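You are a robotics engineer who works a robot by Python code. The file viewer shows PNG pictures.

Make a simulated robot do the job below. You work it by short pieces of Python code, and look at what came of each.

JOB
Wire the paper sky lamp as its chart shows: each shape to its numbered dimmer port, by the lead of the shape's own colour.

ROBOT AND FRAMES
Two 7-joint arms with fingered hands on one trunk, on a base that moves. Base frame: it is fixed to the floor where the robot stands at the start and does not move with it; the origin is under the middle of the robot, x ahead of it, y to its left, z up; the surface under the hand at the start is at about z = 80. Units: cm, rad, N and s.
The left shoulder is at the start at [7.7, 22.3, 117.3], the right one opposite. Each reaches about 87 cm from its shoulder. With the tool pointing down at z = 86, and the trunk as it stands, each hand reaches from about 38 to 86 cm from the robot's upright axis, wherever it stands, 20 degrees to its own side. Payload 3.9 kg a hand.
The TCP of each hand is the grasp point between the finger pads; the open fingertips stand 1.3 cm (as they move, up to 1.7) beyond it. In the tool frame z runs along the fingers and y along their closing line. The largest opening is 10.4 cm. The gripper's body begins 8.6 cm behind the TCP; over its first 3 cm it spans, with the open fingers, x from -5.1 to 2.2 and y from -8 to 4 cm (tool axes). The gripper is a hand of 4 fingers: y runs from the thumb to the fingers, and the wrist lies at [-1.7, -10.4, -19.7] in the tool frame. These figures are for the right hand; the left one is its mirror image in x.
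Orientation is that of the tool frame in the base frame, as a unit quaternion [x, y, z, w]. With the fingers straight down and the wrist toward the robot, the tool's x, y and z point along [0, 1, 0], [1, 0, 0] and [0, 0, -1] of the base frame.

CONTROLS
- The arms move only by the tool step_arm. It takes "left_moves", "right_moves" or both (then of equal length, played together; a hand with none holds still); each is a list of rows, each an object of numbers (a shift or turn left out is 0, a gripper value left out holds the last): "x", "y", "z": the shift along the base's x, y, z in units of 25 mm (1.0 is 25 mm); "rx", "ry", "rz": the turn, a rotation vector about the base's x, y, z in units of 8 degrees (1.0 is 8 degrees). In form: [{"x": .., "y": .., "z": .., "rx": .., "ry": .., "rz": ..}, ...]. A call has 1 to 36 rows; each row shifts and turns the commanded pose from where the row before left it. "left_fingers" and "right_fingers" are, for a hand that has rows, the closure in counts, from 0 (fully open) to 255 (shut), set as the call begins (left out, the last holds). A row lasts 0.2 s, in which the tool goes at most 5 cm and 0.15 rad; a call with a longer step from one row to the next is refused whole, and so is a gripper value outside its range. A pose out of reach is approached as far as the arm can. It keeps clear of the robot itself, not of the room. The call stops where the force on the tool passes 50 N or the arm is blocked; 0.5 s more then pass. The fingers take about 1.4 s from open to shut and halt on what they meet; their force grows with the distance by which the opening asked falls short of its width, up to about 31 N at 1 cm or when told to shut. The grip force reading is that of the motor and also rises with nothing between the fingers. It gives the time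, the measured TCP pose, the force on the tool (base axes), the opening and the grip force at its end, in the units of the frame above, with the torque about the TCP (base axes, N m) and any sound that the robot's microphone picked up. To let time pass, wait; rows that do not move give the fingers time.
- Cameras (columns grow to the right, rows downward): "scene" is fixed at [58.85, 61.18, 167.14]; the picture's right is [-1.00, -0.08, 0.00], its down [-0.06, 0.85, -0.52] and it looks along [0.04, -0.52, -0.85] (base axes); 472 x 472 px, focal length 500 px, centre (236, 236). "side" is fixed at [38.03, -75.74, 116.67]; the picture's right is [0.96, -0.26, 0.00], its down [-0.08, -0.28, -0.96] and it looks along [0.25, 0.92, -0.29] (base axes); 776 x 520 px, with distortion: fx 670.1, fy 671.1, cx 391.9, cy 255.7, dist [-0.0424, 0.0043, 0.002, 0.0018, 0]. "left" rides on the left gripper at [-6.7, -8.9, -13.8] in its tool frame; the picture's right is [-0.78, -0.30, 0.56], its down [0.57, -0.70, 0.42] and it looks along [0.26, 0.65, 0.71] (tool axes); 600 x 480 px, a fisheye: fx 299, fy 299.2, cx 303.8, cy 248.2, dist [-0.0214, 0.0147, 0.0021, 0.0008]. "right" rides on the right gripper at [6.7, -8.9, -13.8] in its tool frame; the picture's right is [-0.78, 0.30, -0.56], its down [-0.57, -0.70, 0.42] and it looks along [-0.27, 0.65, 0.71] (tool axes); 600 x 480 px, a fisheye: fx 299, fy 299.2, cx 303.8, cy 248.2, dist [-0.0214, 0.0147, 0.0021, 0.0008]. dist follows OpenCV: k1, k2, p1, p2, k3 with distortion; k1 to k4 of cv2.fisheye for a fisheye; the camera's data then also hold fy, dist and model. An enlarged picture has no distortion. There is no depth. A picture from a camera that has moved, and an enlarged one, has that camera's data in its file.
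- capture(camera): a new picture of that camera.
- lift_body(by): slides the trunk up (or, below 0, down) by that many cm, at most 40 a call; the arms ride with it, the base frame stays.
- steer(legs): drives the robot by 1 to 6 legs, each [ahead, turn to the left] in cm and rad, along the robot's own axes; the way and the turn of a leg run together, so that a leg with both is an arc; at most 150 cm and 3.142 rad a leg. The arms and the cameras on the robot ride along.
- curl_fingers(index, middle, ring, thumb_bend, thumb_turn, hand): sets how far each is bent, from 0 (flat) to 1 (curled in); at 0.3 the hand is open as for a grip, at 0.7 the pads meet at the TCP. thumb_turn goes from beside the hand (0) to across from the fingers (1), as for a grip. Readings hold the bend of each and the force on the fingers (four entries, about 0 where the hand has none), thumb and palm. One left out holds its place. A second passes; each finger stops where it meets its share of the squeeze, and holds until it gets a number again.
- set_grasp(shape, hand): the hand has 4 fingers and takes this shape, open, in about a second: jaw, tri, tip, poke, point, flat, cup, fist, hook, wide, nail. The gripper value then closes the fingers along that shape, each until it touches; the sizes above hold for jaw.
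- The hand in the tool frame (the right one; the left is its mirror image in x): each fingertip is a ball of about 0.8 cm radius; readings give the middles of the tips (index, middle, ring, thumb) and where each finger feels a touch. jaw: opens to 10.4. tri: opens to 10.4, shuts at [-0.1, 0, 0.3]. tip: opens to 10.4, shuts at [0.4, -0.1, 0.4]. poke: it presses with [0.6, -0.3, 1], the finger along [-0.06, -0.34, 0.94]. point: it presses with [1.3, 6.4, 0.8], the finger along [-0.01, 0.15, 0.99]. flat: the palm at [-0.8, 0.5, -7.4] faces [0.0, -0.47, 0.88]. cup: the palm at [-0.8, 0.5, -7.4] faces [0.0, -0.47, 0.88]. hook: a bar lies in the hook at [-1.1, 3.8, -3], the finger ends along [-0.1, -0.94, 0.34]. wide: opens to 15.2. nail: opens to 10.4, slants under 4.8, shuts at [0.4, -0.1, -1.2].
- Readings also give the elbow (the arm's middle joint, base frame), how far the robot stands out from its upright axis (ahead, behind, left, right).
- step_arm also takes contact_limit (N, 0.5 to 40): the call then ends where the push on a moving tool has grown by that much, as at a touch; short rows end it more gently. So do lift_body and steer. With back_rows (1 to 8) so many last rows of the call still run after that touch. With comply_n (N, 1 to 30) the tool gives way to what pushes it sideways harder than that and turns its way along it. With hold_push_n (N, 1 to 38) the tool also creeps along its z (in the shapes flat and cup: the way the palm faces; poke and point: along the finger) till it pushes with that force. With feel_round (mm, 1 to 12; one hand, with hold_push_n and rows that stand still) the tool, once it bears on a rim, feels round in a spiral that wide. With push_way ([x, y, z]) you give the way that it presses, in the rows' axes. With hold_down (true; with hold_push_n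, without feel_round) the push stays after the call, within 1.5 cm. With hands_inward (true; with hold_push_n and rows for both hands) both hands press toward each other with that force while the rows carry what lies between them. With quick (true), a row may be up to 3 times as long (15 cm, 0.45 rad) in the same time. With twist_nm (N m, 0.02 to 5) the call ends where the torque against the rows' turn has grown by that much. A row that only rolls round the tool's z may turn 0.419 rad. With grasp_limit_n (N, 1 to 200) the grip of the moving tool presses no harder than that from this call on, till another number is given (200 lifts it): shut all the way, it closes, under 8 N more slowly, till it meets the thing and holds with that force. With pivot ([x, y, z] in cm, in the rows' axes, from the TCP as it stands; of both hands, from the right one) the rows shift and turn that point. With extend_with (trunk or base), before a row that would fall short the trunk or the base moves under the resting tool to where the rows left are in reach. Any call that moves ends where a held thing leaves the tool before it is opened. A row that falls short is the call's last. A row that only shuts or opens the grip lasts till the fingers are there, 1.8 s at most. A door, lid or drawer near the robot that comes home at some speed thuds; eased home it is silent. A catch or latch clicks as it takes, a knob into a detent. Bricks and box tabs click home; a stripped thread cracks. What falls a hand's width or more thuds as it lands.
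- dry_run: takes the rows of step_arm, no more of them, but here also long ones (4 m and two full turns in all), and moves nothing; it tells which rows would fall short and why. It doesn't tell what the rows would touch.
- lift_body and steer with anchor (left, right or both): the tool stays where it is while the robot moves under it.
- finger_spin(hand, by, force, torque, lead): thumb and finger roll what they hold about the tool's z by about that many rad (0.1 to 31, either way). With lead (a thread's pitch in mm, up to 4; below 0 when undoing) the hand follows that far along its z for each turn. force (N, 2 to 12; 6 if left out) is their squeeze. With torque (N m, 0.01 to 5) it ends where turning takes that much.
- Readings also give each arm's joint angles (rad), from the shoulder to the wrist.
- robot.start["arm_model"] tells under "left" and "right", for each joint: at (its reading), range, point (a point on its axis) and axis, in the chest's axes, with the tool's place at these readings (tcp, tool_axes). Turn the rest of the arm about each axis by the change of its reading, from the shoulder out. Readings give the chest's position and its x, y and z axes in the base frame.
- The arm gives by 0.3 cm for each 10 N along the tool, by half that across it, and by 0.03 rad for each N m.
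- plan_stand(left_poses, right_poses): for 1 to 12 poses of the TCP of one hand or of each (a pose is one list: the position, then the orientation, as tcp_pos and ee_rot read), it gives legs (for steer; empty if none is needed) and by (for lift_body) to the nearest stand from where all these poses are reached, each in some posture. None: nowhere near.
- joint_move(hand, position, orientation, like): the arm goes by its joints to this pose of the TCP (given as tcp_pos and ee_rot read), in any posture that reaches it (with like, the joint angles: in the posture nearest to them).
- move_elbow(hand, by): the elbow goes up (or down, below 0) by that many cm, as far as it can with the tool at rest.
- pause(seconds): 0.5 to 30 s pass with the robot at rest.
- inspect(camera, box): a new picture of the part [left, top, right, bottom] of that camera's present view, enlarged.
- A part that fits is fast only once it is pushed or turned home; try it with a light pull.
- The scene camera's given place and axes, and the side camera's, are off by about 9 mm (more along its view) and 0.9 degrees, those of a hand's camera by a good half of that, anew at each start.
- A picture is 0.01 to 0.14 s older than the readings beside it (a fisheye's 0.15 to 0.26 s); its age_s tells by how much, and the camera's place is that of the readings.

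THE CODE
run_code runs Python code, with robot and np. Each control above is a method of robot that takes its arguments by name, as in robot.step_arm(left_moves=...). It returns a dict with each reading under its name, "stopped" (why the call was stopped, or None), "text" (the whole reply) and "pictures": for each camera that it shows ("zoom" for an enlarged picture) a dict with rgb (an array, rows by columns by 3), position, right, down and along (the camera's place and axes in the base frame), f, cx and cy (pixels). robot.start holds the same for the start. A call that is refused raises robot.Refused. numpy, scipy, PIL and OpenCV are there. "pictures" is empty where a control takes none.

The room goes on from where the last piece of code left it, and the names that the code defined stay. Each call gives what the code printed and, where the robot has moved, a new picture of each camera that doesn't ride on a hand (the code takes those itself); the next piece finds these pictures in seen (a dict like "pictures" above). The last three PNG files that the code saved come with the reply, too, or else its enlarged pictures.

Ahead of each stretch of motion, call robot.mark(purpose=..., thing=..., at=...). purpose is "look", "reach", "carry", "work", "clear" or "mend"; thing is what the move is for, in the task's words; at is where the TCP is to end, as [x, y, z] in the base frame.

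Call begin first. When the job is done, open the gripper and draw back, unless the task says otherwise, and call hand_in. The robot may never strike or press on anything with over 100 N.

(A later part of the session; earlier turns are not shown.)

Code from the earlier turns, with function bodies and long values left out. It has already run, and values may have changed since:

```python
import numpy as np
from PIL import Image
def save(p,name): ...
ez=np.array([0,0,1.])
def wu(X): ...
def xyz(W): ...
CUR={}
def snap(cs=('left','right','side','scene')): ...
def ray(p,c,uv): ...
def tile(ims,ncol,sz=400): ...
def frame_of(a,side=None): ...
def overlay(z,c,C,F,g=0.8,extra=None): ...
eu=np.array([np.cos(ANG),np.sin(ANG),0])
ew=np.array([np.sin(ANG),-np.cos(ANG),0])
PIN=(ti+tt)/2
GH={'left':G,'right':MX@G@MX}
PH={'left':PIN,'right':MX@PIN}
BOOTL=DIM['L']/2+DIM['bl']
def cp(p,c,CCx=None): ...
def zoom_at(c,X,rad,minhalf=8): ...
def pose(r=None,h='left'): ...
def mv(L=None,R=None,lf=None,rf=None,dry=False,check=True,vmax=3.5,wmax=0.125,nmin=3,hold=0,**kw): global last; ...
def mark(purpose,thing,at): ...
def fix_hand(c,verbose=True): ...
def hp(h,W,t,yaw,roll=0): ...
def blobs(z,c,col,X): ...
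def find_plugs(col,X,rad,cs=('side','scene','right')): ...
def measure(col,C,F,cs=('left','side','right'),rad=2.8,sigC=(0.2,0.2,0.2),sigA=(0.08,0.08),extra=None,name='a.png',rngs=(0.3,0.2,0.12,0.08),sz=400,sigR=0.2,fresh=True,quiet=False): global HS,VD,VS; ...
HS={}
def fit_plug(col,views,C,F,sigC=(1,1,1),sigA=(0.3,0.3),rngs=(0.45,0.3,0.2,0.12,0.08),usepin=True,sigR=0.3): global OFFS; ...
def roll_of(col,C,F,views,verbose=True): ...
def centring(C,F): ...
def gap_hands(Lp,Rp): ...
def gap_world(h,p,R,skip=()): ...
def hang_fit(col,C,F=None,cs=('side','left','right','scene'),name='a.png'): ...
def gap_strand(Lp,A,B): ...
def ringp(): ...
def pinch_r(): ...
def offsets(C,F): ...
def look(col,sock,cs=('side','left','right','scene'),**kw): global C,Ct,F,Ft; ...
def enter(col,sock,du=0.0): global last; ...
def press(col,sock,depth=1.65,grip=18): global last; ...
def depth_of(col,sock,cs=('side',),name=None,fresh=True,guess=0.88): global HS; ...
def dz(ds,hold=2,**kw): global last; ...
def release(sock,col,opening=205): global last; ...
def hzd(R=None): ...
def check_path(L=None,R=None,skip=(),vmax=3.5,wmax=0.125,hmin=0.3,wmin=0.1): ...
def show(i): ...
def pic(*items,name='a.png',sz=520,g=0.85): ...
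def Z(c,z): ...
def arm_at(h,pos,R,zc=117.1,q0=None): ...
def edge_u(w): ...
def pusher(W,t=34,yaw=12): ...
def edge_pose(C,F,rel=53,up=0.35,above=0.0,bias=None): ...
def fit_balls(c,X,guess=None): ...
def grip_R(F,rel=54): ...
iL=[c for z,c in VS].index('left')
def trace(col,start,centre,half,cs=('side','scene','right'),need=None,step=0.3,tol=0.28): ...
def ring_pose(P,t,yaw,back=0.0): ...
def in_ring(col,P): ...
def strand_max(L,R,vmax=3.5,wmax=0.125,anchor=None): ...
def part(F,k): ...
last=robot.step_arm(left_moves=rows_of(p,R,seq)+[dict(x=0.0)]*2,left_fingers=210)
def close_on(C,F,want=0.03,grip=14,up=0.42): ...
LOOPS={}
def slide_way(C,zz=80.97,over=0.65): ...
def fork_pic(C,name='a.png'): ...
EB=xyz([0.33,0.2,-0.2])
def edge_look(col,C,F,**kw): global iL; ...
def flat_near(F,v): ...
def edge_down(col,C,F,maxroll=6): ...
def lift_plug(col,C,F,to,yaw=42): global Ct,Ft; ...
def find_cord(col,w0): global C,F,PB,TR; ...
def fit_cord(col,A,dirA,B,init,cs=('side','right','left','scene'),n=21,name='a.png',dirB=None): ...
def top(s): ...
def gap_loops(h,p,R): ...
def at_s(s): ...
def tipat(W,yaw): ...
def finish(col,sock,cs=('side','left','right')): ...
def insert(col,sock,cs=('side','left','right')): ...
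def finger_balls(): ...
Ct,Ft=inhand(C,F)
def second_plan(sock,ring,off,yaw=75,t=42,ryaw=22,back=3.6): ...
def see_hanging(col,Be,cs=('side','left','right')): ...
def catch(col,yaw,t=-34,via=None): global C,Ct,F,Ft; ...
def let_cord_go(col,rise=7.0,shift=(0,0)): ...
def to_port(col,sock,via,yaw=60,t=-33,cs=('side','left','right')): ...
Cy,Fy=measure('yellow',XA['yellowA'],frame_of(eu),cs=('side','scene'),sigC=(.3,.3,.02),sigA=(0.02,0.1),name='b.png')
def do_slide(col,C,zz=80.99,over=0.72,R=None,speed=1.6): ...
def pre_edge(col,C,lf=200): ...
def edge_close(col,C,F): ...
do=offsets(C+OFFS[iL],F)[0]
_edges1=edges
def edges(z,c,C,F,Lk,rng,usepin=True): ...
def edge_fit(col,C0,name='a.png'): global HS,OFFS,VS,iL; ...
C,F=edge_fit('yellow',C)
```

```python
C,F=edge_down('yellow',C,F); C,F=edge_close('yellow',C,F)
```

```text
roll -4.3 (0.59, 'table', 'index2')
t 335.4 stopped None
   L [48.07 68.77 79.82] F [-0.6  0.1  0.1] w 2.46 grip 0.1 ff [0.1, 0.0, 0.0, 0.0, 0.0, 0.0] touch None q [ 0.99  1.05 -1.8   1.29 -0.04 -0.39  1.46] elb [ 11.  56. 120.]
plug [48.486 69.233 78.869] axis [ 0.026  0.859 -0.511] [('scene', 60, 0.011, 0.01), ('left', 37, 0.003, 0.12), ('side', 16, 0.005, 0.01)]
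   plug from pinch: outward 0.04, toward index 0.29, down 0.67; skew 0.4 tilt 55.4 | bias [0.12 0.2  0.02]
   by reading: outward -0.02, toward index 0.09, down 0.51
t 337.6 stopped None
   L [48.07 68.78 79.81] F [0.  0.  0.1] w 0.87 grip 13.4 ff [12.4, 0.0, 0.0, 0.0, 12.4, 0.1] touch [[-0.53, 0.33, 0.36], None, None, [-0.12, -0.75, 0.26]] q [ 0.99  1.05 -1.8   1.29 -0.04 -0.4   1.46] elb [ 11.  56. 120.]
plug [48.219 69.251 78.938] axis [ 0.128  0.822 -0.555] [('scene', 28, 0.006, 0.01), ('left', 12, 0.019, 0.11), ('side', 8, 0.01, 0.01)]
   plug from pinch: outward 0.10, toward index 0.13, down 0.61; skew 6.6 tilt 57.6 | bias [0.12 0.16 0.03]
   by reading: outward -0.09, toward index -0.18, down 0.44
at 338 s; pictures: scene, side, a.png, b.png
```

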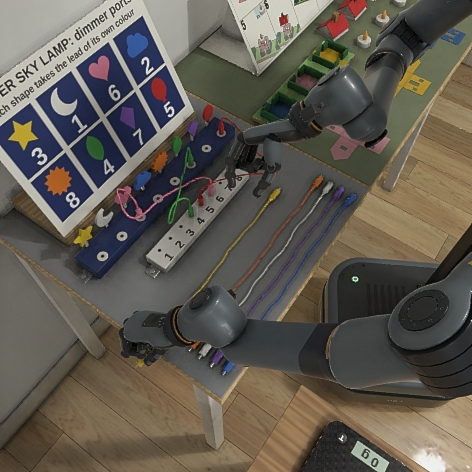

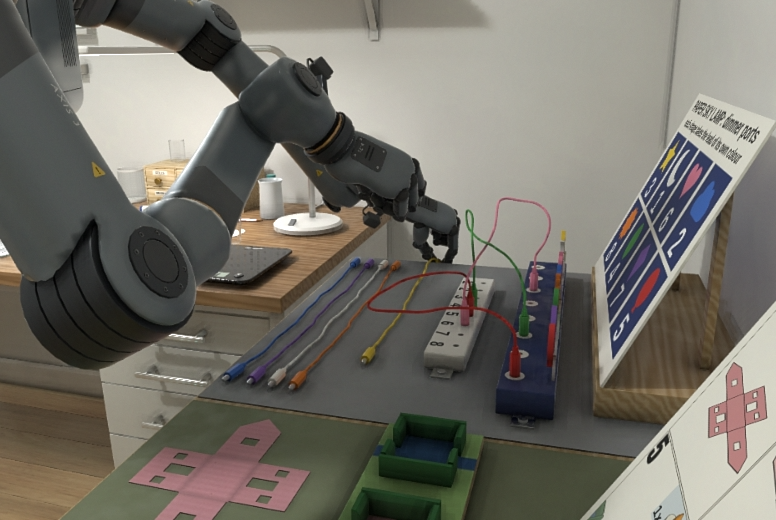

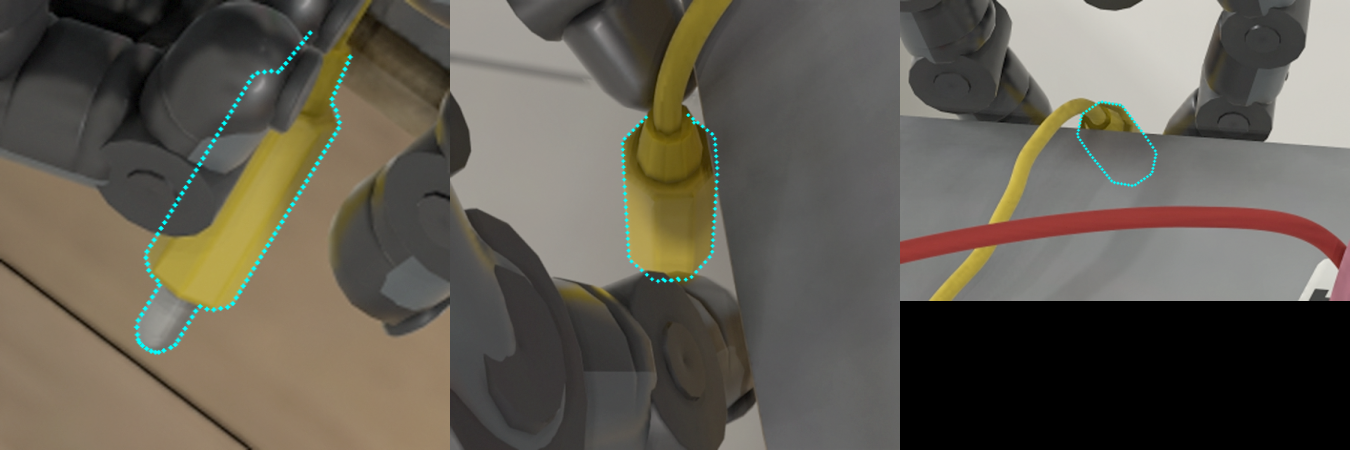

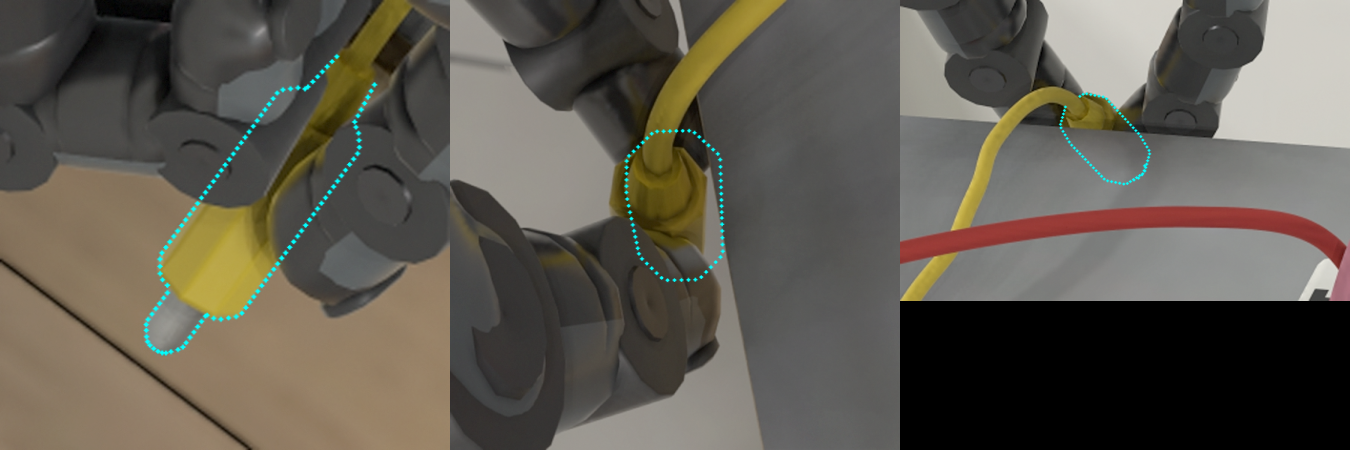

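```python
import inspect as _i
import linecache
ks=sorted(int(k[4:]) for k in linecache.cache if k.startswith('code') and k[4:].isdigit()); print(ks[-1])
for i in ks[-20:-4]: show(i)
snap(); Image.fromarray(CUR['side']['rgb']).save('s1.png'); pic(('scene',xyz([55,45,86]),30),name='s2.png',sz=900)
```

```text
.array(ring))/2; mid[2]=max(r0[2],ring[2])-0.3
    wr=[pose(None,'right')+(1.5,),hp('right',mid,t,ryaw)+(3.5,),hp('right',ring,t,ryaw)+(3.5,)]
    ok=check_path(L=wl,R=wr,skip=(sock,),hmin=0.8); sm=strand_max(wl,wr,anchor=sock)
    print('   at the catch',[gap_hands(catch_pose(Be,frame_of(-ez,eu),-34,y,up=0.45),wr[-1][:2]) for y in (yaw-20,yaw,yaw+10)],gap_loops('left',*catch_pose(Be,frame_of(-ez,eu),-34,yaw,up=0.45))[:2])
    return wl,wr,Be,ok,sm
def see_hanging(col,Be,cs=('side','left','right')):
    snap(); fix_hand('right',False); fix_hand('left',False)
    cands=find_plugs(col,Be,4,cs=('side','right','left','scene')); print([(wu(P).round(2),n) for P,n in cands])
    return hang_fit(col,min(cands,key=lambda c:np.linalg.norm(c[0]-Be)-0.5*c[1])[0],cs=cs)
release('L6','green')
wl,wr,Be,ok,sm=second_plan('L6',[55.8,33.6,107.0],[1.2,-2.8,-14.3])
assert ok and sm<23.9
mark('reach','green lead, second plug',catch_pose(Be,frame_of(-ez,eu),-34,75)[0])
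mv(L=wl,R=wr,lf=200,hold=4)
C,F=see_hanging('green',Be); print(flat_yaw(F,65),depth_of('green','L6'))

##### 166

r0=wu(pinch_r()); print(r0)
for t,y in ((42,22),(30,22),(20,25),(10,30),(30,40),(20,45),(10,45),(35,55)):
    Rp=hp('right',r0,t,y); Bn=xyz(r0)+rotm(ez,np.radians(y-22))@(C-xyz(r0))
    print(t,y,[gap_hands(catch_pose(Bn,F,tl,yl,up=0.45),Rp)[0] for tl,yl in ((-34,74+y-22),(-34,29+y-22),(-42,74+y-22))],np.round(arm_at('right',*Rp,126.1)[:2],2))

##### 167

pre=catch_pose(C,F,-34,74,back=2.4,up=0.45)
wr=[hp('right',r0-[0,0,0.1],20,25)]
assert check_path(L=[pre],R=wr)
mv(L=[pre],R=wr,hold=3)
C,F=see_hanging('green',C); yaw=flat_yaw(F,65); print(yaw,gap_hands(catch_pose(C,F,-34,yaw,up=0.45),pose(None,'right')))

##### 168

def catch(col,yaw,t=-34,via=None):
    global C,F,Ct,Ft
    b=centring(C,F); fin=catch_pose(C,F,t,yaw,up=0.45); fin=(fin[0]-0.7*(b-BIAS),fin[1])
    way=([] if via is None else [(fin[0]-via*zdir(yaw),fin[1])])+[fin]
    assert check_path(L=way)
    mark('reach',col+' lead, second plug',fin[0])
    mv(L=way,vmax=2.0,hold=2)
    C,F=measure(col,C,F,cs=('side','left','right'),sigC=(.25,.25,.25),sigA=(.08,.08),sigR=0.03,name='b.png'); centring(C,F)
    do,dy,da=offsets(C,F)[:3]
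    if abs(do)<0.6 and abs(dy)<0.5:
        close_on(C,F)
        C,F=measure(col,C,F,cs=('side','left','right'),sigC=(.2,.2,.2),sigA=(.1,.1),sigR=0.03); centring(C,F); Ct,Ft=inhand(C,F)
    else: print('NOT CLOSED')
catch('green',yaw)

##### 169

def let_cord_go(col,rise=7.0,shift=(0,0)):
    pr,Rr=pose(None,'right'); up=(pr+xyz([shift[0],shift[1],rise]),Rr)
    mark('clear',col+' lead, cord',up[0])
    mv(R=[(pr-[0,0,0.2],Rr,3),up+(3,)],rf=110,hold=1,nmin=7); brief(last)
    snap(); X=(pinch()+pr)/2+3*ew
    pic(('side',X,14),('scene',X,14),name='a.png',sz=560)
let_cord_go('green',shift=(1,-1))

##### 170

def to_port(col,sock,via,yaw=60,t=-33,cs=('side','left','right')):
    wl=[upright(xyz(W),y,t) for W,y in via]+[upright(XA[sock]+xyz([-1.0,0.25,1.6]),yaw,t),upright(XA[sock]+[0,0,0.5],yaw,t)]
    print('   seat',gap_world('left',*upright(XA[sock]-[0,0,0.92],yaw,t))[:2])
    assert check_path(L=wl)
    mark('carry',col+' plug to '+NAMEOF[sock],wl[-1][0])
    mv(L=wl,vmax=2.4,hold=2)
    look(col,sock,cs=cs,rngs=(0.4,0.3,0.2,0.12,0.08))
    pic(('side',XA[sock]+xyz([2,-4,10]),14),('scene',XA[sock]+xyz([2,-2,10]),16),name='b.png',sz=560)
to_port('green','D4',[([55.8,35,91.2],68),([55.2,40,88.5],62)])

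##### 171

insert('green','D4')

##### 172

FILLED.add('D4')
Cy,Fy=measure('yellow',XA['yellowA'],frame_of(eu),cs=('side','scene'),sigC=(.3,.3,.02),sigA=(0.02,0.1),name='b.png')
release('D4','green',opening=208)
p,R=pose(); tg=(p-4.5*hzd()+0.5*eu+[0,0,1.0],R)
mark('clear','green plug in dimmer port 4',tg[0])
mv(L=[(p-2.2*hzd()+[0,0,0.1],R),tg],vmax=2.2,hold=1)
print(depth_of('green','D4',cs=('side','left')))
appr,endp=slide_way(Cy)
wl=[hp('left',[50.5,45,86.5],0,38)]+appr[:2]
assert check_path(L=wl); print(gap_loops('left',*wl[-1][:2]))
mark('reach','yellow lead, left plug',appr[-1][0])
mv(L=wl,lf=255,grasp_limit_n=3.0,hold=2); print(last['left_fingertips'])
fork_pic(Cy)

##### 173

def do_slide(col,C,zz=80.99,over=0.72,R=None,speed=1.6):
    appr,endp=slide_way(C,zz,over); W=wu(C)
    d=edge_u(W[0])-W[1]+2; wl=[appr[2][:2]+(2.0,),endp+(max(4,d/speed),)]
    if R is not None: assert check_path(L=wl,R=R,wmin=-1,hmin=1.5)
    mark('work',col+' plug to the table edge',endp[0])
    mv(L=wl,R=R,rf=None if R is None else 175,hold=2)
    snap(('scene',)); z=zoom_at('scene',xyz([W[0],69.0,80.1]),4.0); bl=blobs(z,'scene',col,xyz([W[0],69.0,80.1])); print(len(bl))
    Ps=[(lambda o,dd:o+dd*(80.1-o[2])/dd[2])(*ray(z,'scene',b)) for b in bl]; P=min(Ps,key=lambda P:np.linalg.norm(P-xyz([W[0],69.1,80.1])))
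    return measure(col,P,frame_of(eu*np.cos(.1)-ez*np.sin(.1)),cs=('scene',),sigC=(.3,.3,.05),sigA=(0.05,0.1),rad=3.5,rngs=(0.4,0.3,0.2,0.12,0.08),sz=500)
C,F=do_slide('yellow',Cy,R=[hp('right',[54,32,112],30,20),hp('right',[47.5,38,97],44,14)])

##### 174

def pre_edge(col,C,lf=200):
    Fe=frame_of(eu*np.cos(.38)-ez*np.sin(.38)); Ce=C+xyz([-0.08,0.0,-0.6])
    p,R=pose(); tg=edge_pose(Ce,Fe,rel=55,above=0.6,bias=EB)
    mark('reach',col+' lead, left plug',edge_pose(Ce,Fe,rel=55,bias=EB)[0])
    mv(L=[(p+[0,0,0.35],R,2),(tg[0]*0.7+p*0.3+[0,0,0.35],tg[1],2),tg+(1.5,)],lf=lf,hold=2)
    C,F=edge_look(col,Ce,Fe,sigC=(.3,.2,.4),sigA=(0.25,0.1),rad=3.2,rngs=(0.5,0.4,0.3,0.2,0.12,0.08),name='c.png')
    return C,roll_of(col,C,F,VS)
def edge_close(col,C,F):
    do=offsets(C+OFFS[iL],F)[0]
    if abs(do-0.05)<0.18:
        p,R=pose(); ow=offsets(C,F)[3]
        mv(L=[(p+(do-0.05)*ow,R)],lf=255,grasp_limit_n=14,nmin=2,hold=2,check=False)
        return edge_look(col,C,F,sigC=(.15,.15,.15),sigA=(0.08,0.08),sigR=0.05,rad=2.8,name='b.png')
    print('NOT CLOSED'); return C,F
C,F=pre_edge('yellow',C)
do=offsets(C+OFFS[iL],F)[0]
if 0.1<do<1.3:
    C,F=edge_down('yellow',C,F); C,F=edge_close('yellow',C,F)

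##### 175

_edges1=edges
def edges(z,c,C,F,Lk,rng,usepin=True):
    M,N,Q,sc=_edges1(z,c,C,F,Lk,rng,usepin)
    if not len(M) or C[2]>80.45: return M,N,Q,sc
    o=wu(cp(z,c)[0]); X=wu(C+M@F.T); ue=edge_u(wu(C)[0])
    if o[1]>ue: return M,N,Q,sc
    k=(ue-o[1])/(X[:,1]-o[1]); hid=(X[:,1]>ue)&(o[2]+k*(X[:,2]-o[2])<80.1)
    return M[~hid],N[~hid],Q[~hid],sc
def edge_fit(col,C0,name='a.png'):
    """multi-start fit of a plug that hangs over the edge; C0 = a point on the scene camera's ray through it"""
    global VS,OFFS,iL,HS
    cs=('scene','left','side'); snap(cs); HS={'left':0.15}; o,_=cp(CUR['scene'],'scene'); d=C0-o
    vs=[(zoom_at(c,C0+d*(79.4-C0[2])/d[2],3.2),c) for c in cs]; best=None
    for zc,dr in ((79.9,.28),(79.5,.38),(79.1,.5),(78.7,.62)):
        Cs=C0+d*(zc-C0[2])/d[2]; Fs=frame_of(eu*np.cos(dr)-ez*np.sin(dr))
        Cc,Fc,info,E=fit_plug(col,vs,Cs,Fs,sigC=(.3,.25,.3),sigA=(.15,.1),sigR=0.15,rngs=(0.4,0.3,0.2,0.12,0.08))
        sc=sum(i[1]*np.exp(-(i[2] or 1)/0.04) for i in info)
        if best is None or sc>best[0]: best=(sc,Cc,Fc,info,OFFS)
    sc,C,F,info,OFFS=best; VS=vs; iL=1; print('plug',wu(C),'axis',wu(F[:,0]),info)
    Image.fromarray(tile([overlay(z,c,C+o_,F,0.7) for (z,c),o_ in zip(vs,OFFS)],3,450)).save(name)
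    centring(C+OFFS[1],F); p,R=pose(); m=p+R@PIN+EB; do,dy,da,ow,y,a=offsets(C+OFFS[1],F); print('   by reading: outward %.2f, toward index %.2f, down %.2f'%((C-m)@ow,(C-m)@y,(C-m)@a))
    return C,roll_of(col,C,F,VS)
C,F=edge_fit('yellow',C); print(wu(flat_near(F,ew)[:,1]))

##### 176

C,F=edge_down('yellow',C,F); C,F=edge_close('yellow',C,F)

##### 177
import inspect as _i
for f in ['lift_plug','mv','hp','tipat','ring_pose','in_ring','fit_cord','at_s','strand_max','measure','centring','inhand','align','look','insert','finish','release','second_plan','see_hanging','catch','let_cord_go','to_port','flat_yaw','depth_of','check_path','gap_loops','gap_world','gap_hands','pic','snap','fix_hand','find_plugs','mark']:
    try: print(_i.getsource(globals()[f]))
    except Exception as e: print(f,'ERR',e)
at 338 s; pictures: s1.png, s2.png
```

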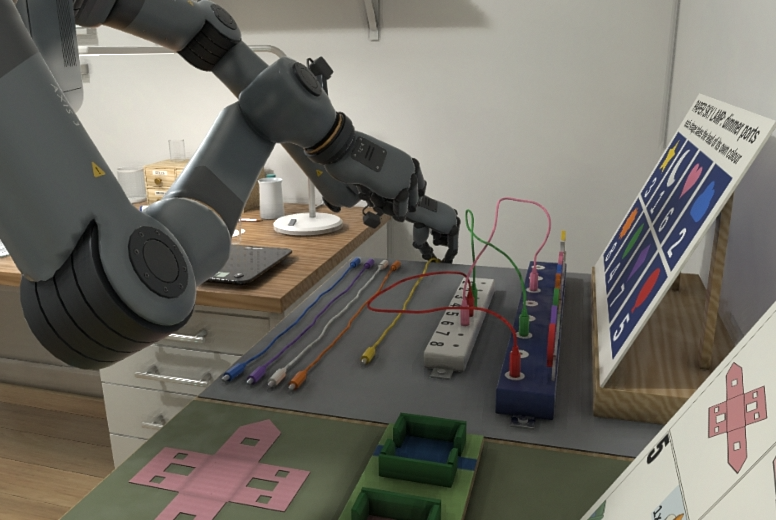

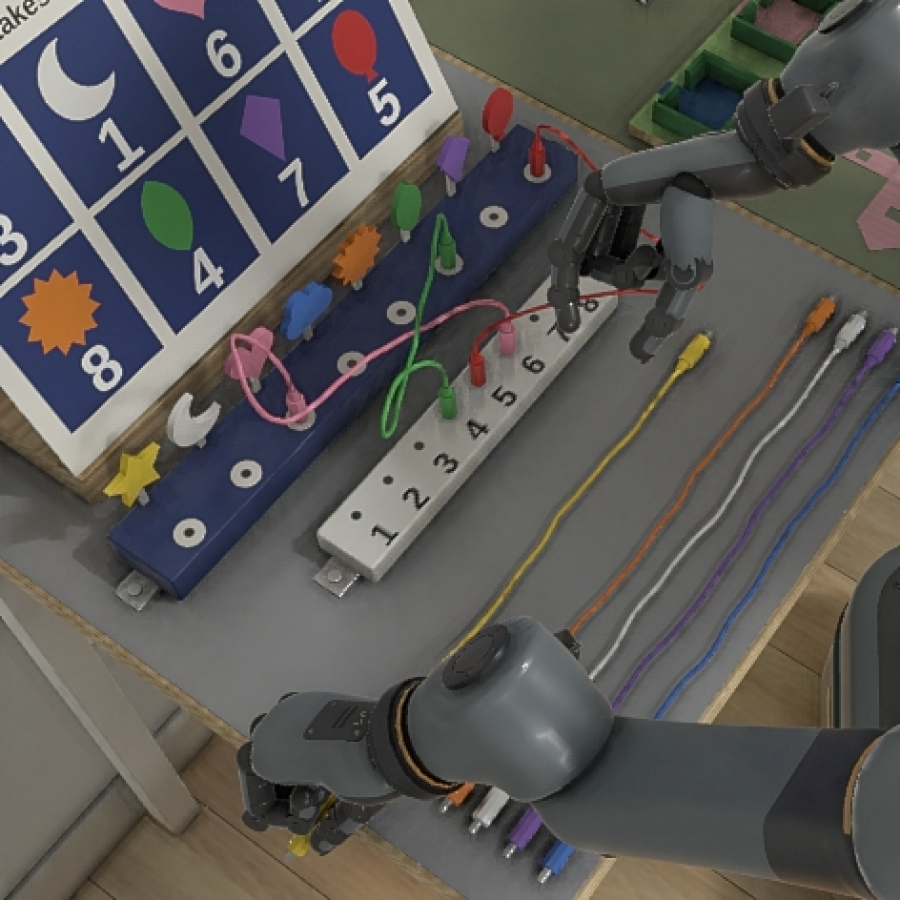

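```python
lift_plug('yellow',C,F,[46,60,101.7])
snap(); fix_hand('right',False); fix_hand('left',False); p,R=pose(); C,F=p+R@Ct,R@Ft
PB=[P for P,n in find_plugs('yellow',xyz([48.5,31,81]),8,cs=('side','scene','right')) if P[2]<82]; print('free plug',[wu(P).round(2) for P in PB])
pic(('side',xyz([48,45,92]),24),('scene',xyz([48,45,92]),24),name='b.png',sz=600); save(CUR['right'],'a.png')
```

```text
gaps: hands (15.1, 'cam', 'thumb3', 7) {'left': (0.6, 'table', 'index2', 0)} of 30
t 341.3 stopped None
   L [ 45.81  60.51 104.64] F [-0.2  0.3 -0.2] w 0.88 grip 14.0 ff [12.9, 0.0, 0.0, 0.0, 13.0, 0.1] touch [[-0.54, 0.36, 0.3], None, None, [-0.23, -0.68, 0.23]] q [ 1.65  1.64 -1.97  2.05  1.25 -0.53  1.65] elb [  0.  56. 136.]
free plug [array([47.95, 31.7 , 81.12])]
at 342 s; pictures: scene, side, b.png, a.png
```

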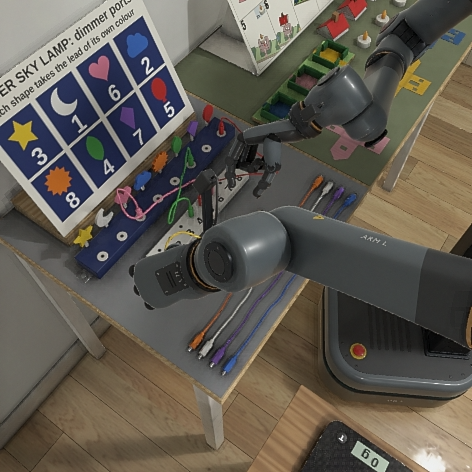

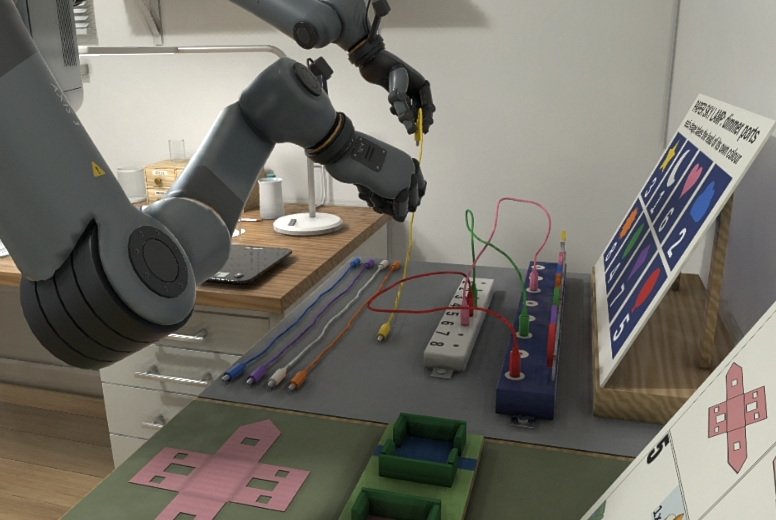

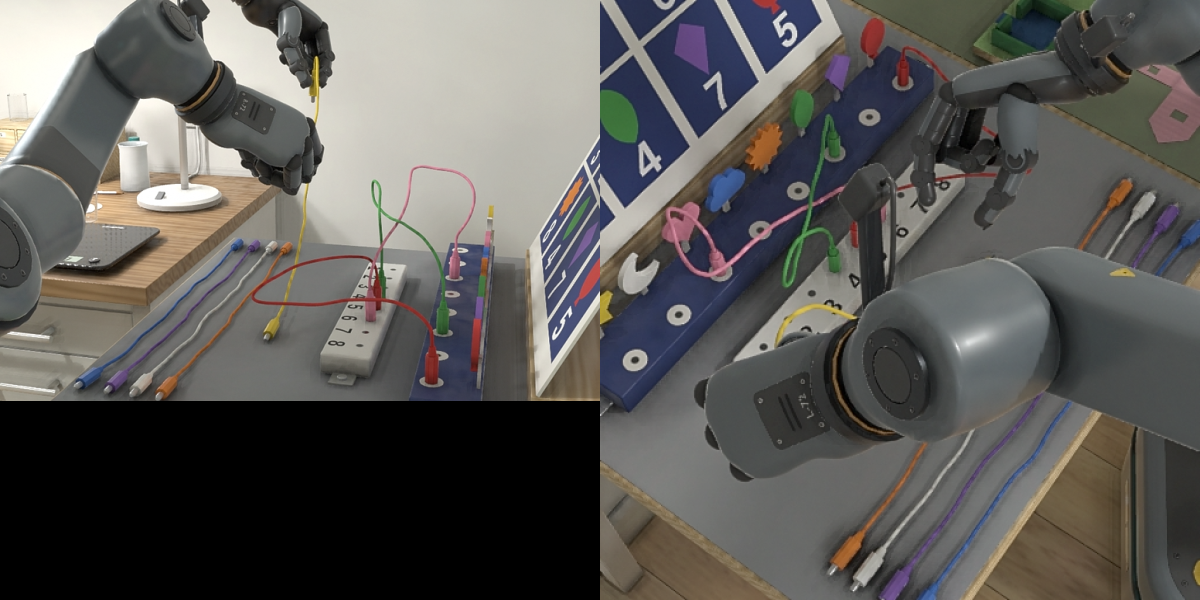

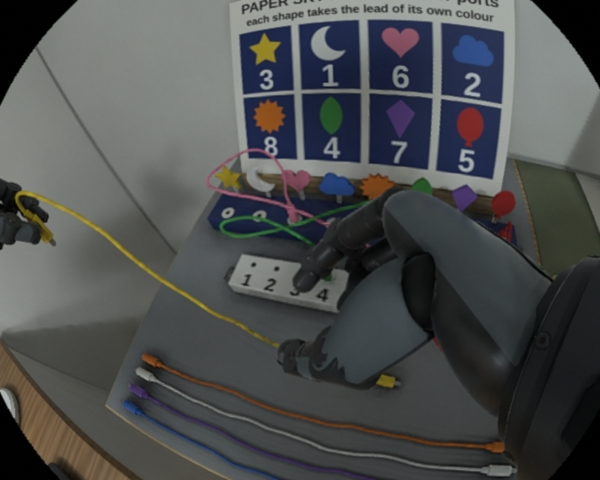

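```python
TR=fit_cord('yellow',C-F[:,0]*BOOTL,-F[:,0],xyz([48.1,33.5,80.9]),[xyz([47,58,107]),xyz([48,50.7,96.5]),xyz([48.3,44,86])]); print(TR[::3].round(1))
LOOPS['pink']=fit_cord('pink',top('D6'),ez,top('L3'),[xyz(w[1:4]) for w in LOOPS['pink'][6:56:4]],name='b.png'); print(LOOPS['pink'][::4].round(1))
LOOPS['green']=fit_cord('green',top('D4'),ez,top('L6'),[xyz(w) for w in ([58.8,42,89.5],[58.5,46,92.5],[59,48,95.5],[59.5,45,96],[60.5,42,94],[63,37,91],[65.5,32,89])],name='c.png'); print(LOOPS['green'][::4].round(1))
```

```text
[[  0.   46.1  60.2 106.2]
 [  2.1  46.6  59.1 107.7]
 [  4.1  46.9  57.2 107.7]
 [  6.   47.2  55.8 106.4]
 [  8.   47.6  54.8 104.8]
 [ 10.   48.   53.8 103.1]
 [ 12.   48.1  52.8 101.3]
 [ 13.9  48.1  51.9  99.6]
 [ 15.9  48.1  51.1  97.8]
 [ 18.   48.2  50.3  95.9]
 [ 20.   48.2  49.4  94.2]
 [ 22.   48.   48.3  92.5]
 [ 23.9  48.1  47.3  90.8]
 [ 25.9  48.3  46.2  89.1]
 [ 27.9  48.2  45.   87.5]
 [ 29.9  48.2  43.8  85.9]
 [ 32.   48.1  42.3  84.6]
 [ 34.   48.1  40.5  83.5]
 [ 36.   48.   38.7  82.7]
 [ 38.1  48.1  36.8  81.9]
 [ 40.1  48.1  34.9  81.3]]
[[ 0.  58.5 34.1 85.9]
 [ 2.7 58.8 35.3 88.3]
 [ 5.4 59.4 37.3 90. ]
 [ 8.1 59.8 39.8 90.9]
 [10.8 60.3 42.3 91.7]
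 [13.4 60.6 44.8 92.4]
 [16.1 60.6 47.3 93.1]
 [18.7 60.3 49.9 93.7]
 [21.4 60.2 52.4 94.6]
 [24.  62.2 53.6 95.3]
 [26.7 64.6 52.5 95.3]
 [29.3 66.7 51.  95. ]
 [32.  68.  49.3 93.5]
 [34.6 67.9 48.  91.2]
 [37.3 66.9 47.6 88.8]
 [39.9 66.3 47.4 86.2]]
[[ 0.  58.6 40.8 85.8]
 [ 2.7 58.4 41.5 88.4]
 [ 5.4 58.5 43.1 90.5]
 [ 8.1 58.6 45.7 90.7]
 [10.7 57.6 48.1 90.7]
 [13.4 56.1 49.6 92.4]
 [16.1 56.3 48.5 94.4]
 [18.7 57.2 46.1 94. ]
 [21.4 58.  44.1 92.3]
 [24.  59.5 42.2 91.5]
 [26.7 60.9 40.  91.7]
 [29.3 62.  37.6 91.9]
 [32.  63.3 35.3 91.9]
 [34.7 64.7 33.1 91.2]
 [37.3 65.9 31.5 89.5]
 [40.  66.5 30.6 87.1]]
at 342 s; pictures: a.png, b.png, c.png
```

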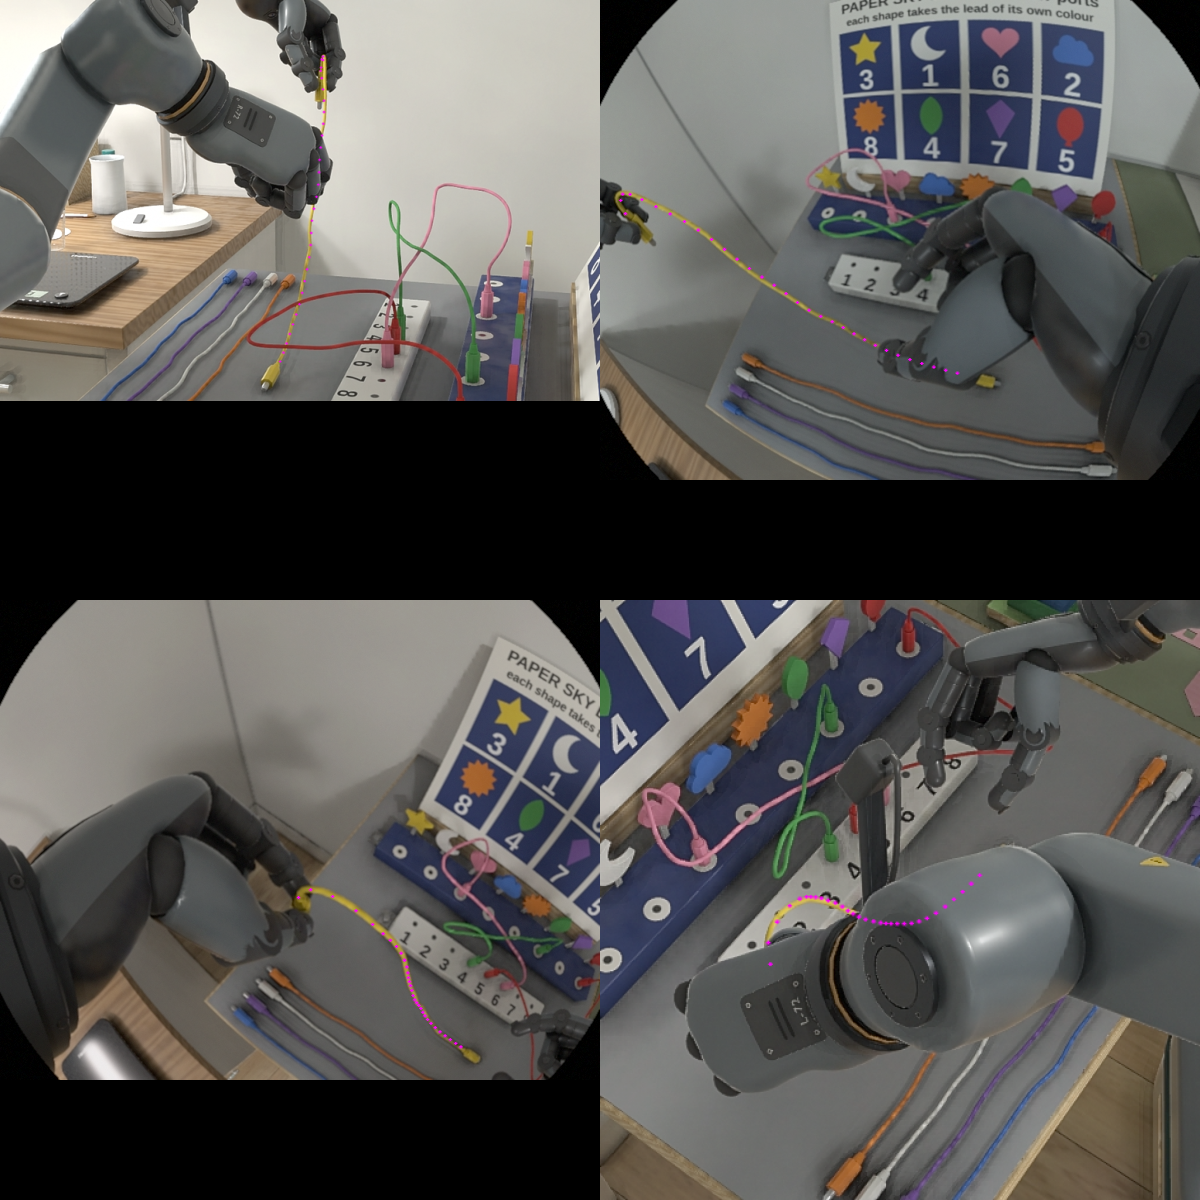

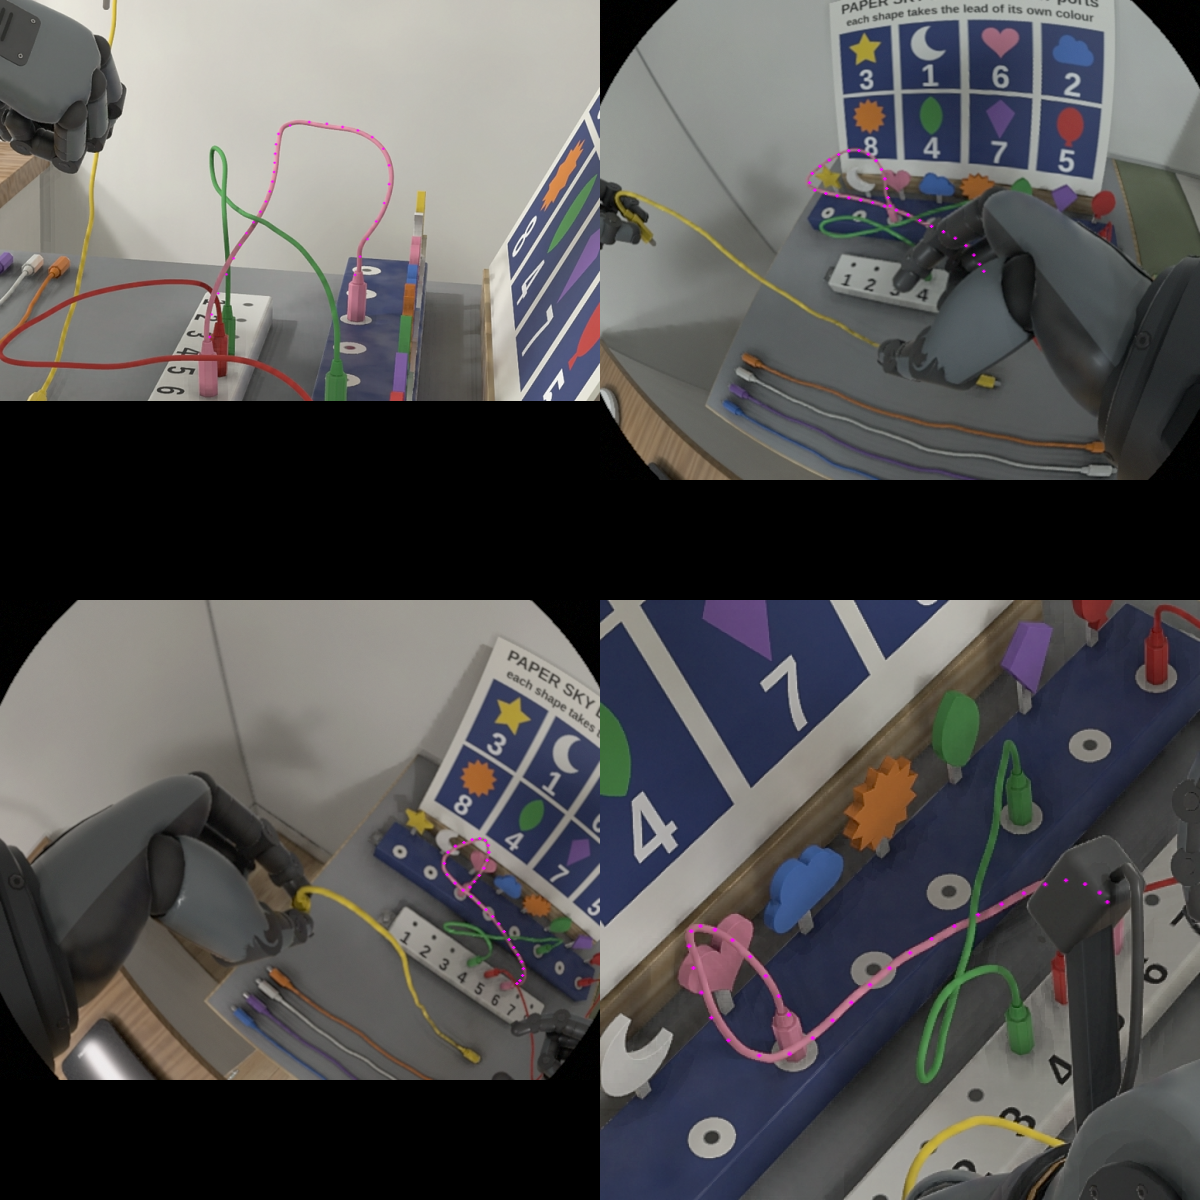

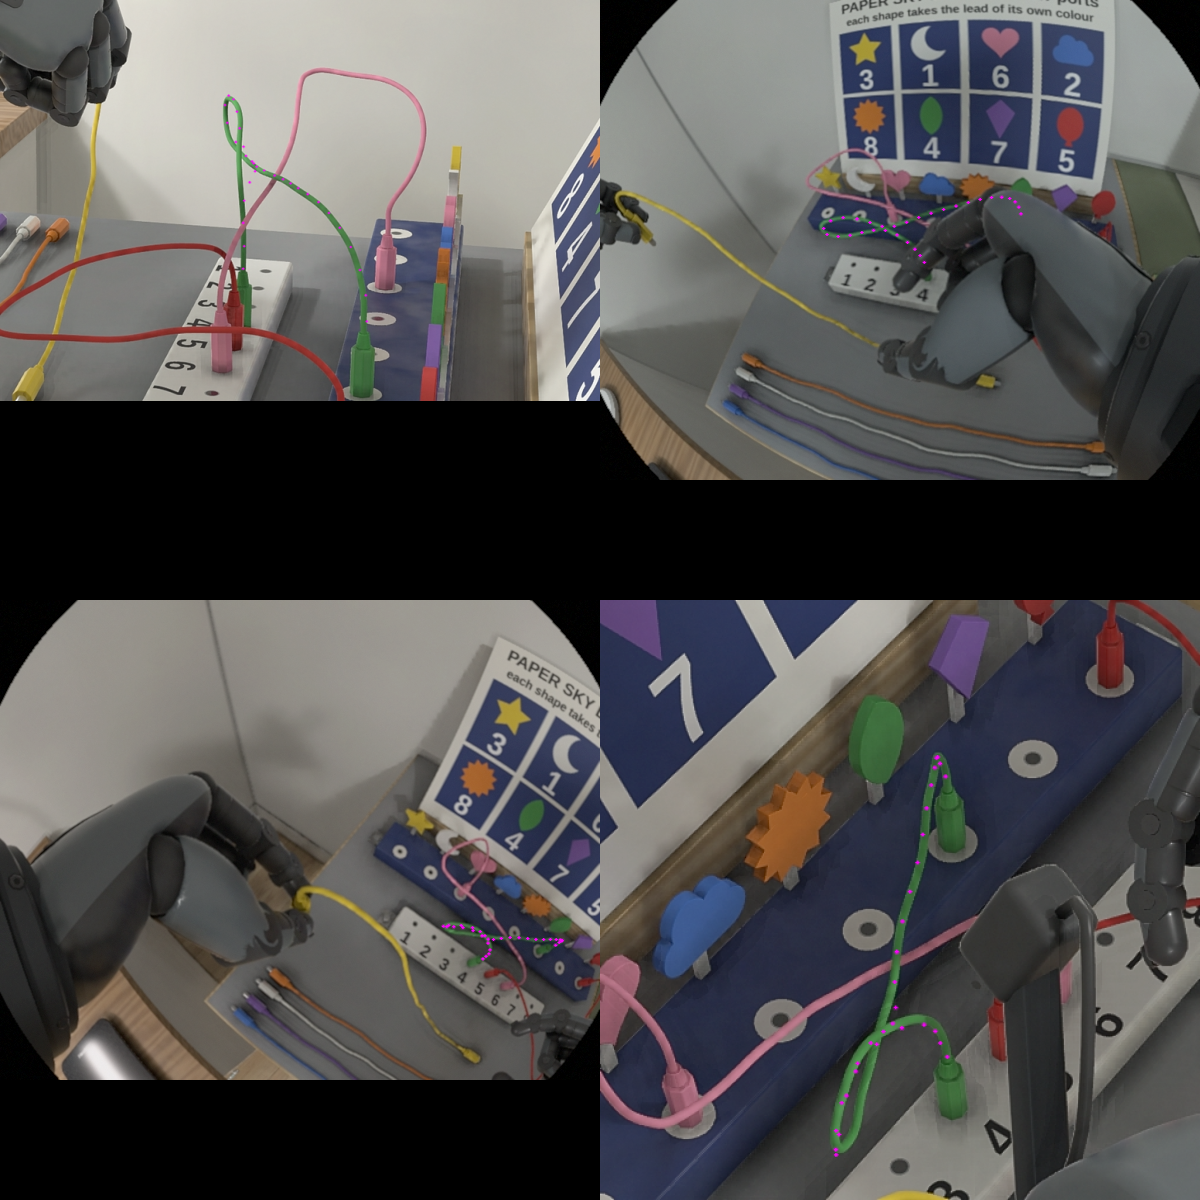

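```python
P=at_s(27.6); tg=ring_pose(P-[0.15,0,0],47,8,-1.05); wr=[ring_pose(P-[0.15,0,0],46,10,4.0),tg]
print(P,gap_loops('right',*wr[0]),gap_loops('right',*tg),gap_world('right',*tg))
assert check_path(R=wr)
mark('reach','yellow lead, cord',tg[0])
mv(R=wr,vmax=2.5,hold=2)
in_ring('yellow',P)
```

```text
[48.239 45.248 87.748] [(3.8, 'red', 'palmR', 9), (5.4, 'green', 'index1', 21), (6.6, 'pink', 'index1', 8)] [(5.8, 'green', 'index1', 4), (5.8, 'red', 'palmR', 7), (7.9, 'pink', 'index1', 9)] [(5.06, 'table', 'ring1'), (5.53, 'dimmer', 'ring1'), (7.05, 'D4', 'index1')]
   gaps: hands (15.7, 'thumb3', 'cam', 11) {'right': (5.06, 'table', 'ring1', 11)} of 12
t 343.9 stopped None
   R [48.11 46.33 86.35] F [ 0.   0.1 -0.6] w 3.18 grip 0.0 ff [0.0, 0.0, 0.0, 0.0, 0.0, 0.0] touch None q [ 0.45  0.1  -1.11  1.43 -0.34 -1.06  2.37] elb [ 38.  -3. 101.]
   x -4: views 2.0  y 1.63 z 1.70 (+-1.3)
   x -3: views 2.0  y 1.70 z 1.53 (+-0.8)
   x -2: views 3.0  y 0.50 z -0.52 (+-0.2)
   x -1: views 3.0  y 2.05 z 1.35 (+-0.2)
   x 0: views 2.0  y 0.91 z -0.46 (+-1.4)
   x 1: views 2.0  y 0.99 z -0.61 (+-1.4)
   x 2: views 2.0  y 1.01 z -0.79 (+-1.3)
   x 3: views 2.0  y 0.88 z -1.14 (+-1.1)
   x 4: views 2.1  y 0.89 z -1.33 (+-1.0)
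at 344 s; pictures: scene, side, a.png
```

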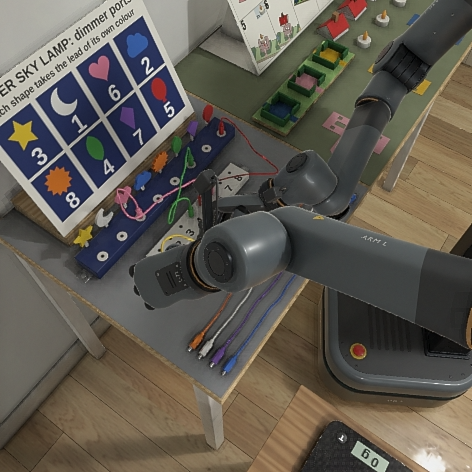

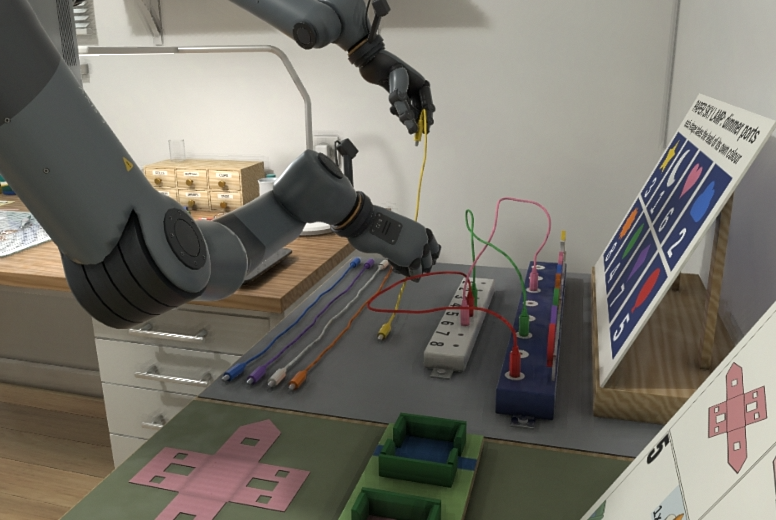

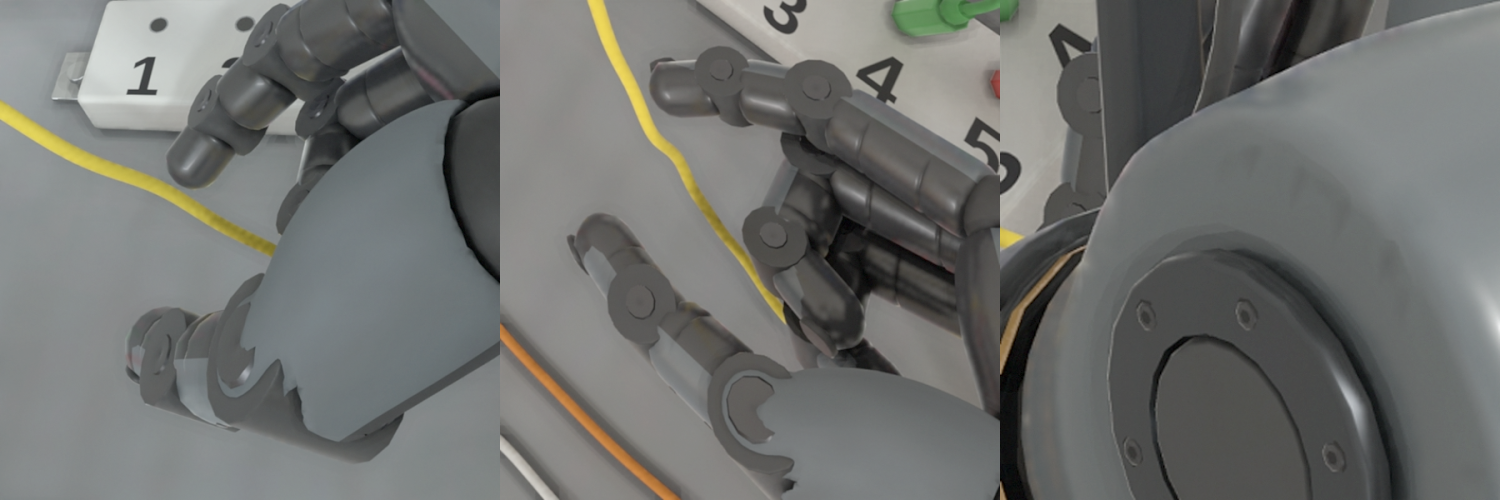

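```python
def cord_in_hand(col,init=None,Bboot=None,name='b.png'):
    global TR
    p,R=pose(); Cc,Fc=p+R@Ct,R@Ft
    TR=fit_cord(col,Cc-Fc[:,0]*BOOTL,-Fc[:,0],xyz(TR[-1,1:]) if Bboot is None else Bboot,[xyz(w[1:4]) for w in TR[5:57:4]],name=name,n=25)
    pr,Rr=pose(None,'right'); Rg=Rr@GH['right']; m=pinch_r(); Lc=(np.array([xyz(w) for w in TR[:,1:]])-m)@Rg
    for s,l in zip(TR[:,0],Lc):
        if abs(l[0])<3.2: print('   s %.1f'%s,l.round(2))
cord_in_hand('yellow')
print(last['right_fingertips'], PH['right'], GH['right'])
```

```text
s 25.3 [3.2  2.23 0.46]
   s 25.9 [2.64 2.11 0.42]
   s 26.5 [2.1  1.97 0.35]
   s 27.0 [1.55 1.81 0.27]
   s 27.6 [1.02 1.64 0.18]
   s 28.2 [0.49 1.46 0.08]
   s 28.7 [-0.03  1.26 -0.02]
   s 29.3 [-0.55  1.04 -0.13]
   s 29.9 [-1.05  0.82 -0.25]
   s 30.4 [-1.55  0.59 -0.39]
   s 31.0 [-2.05  0.37 -0.54]
   s 31.6 [-2.55  0.17 -0.7 ]
   s 32.1 [-3.06 -0.02 -0.88]
[[0.93, 2.33, 0.52], [-1.06, -0.3, -4.66], [-2.92, -0.65, -5.39], [0.01, -2.43, 0.26]] [ 0.37 -0.08  0.38] [[ 0.962  0.272 -0.011]
 [-0.272  0.961 -0.04 ]
 [ 0.     0.042  0.999]]
at 344 s; pictures: b.png
```

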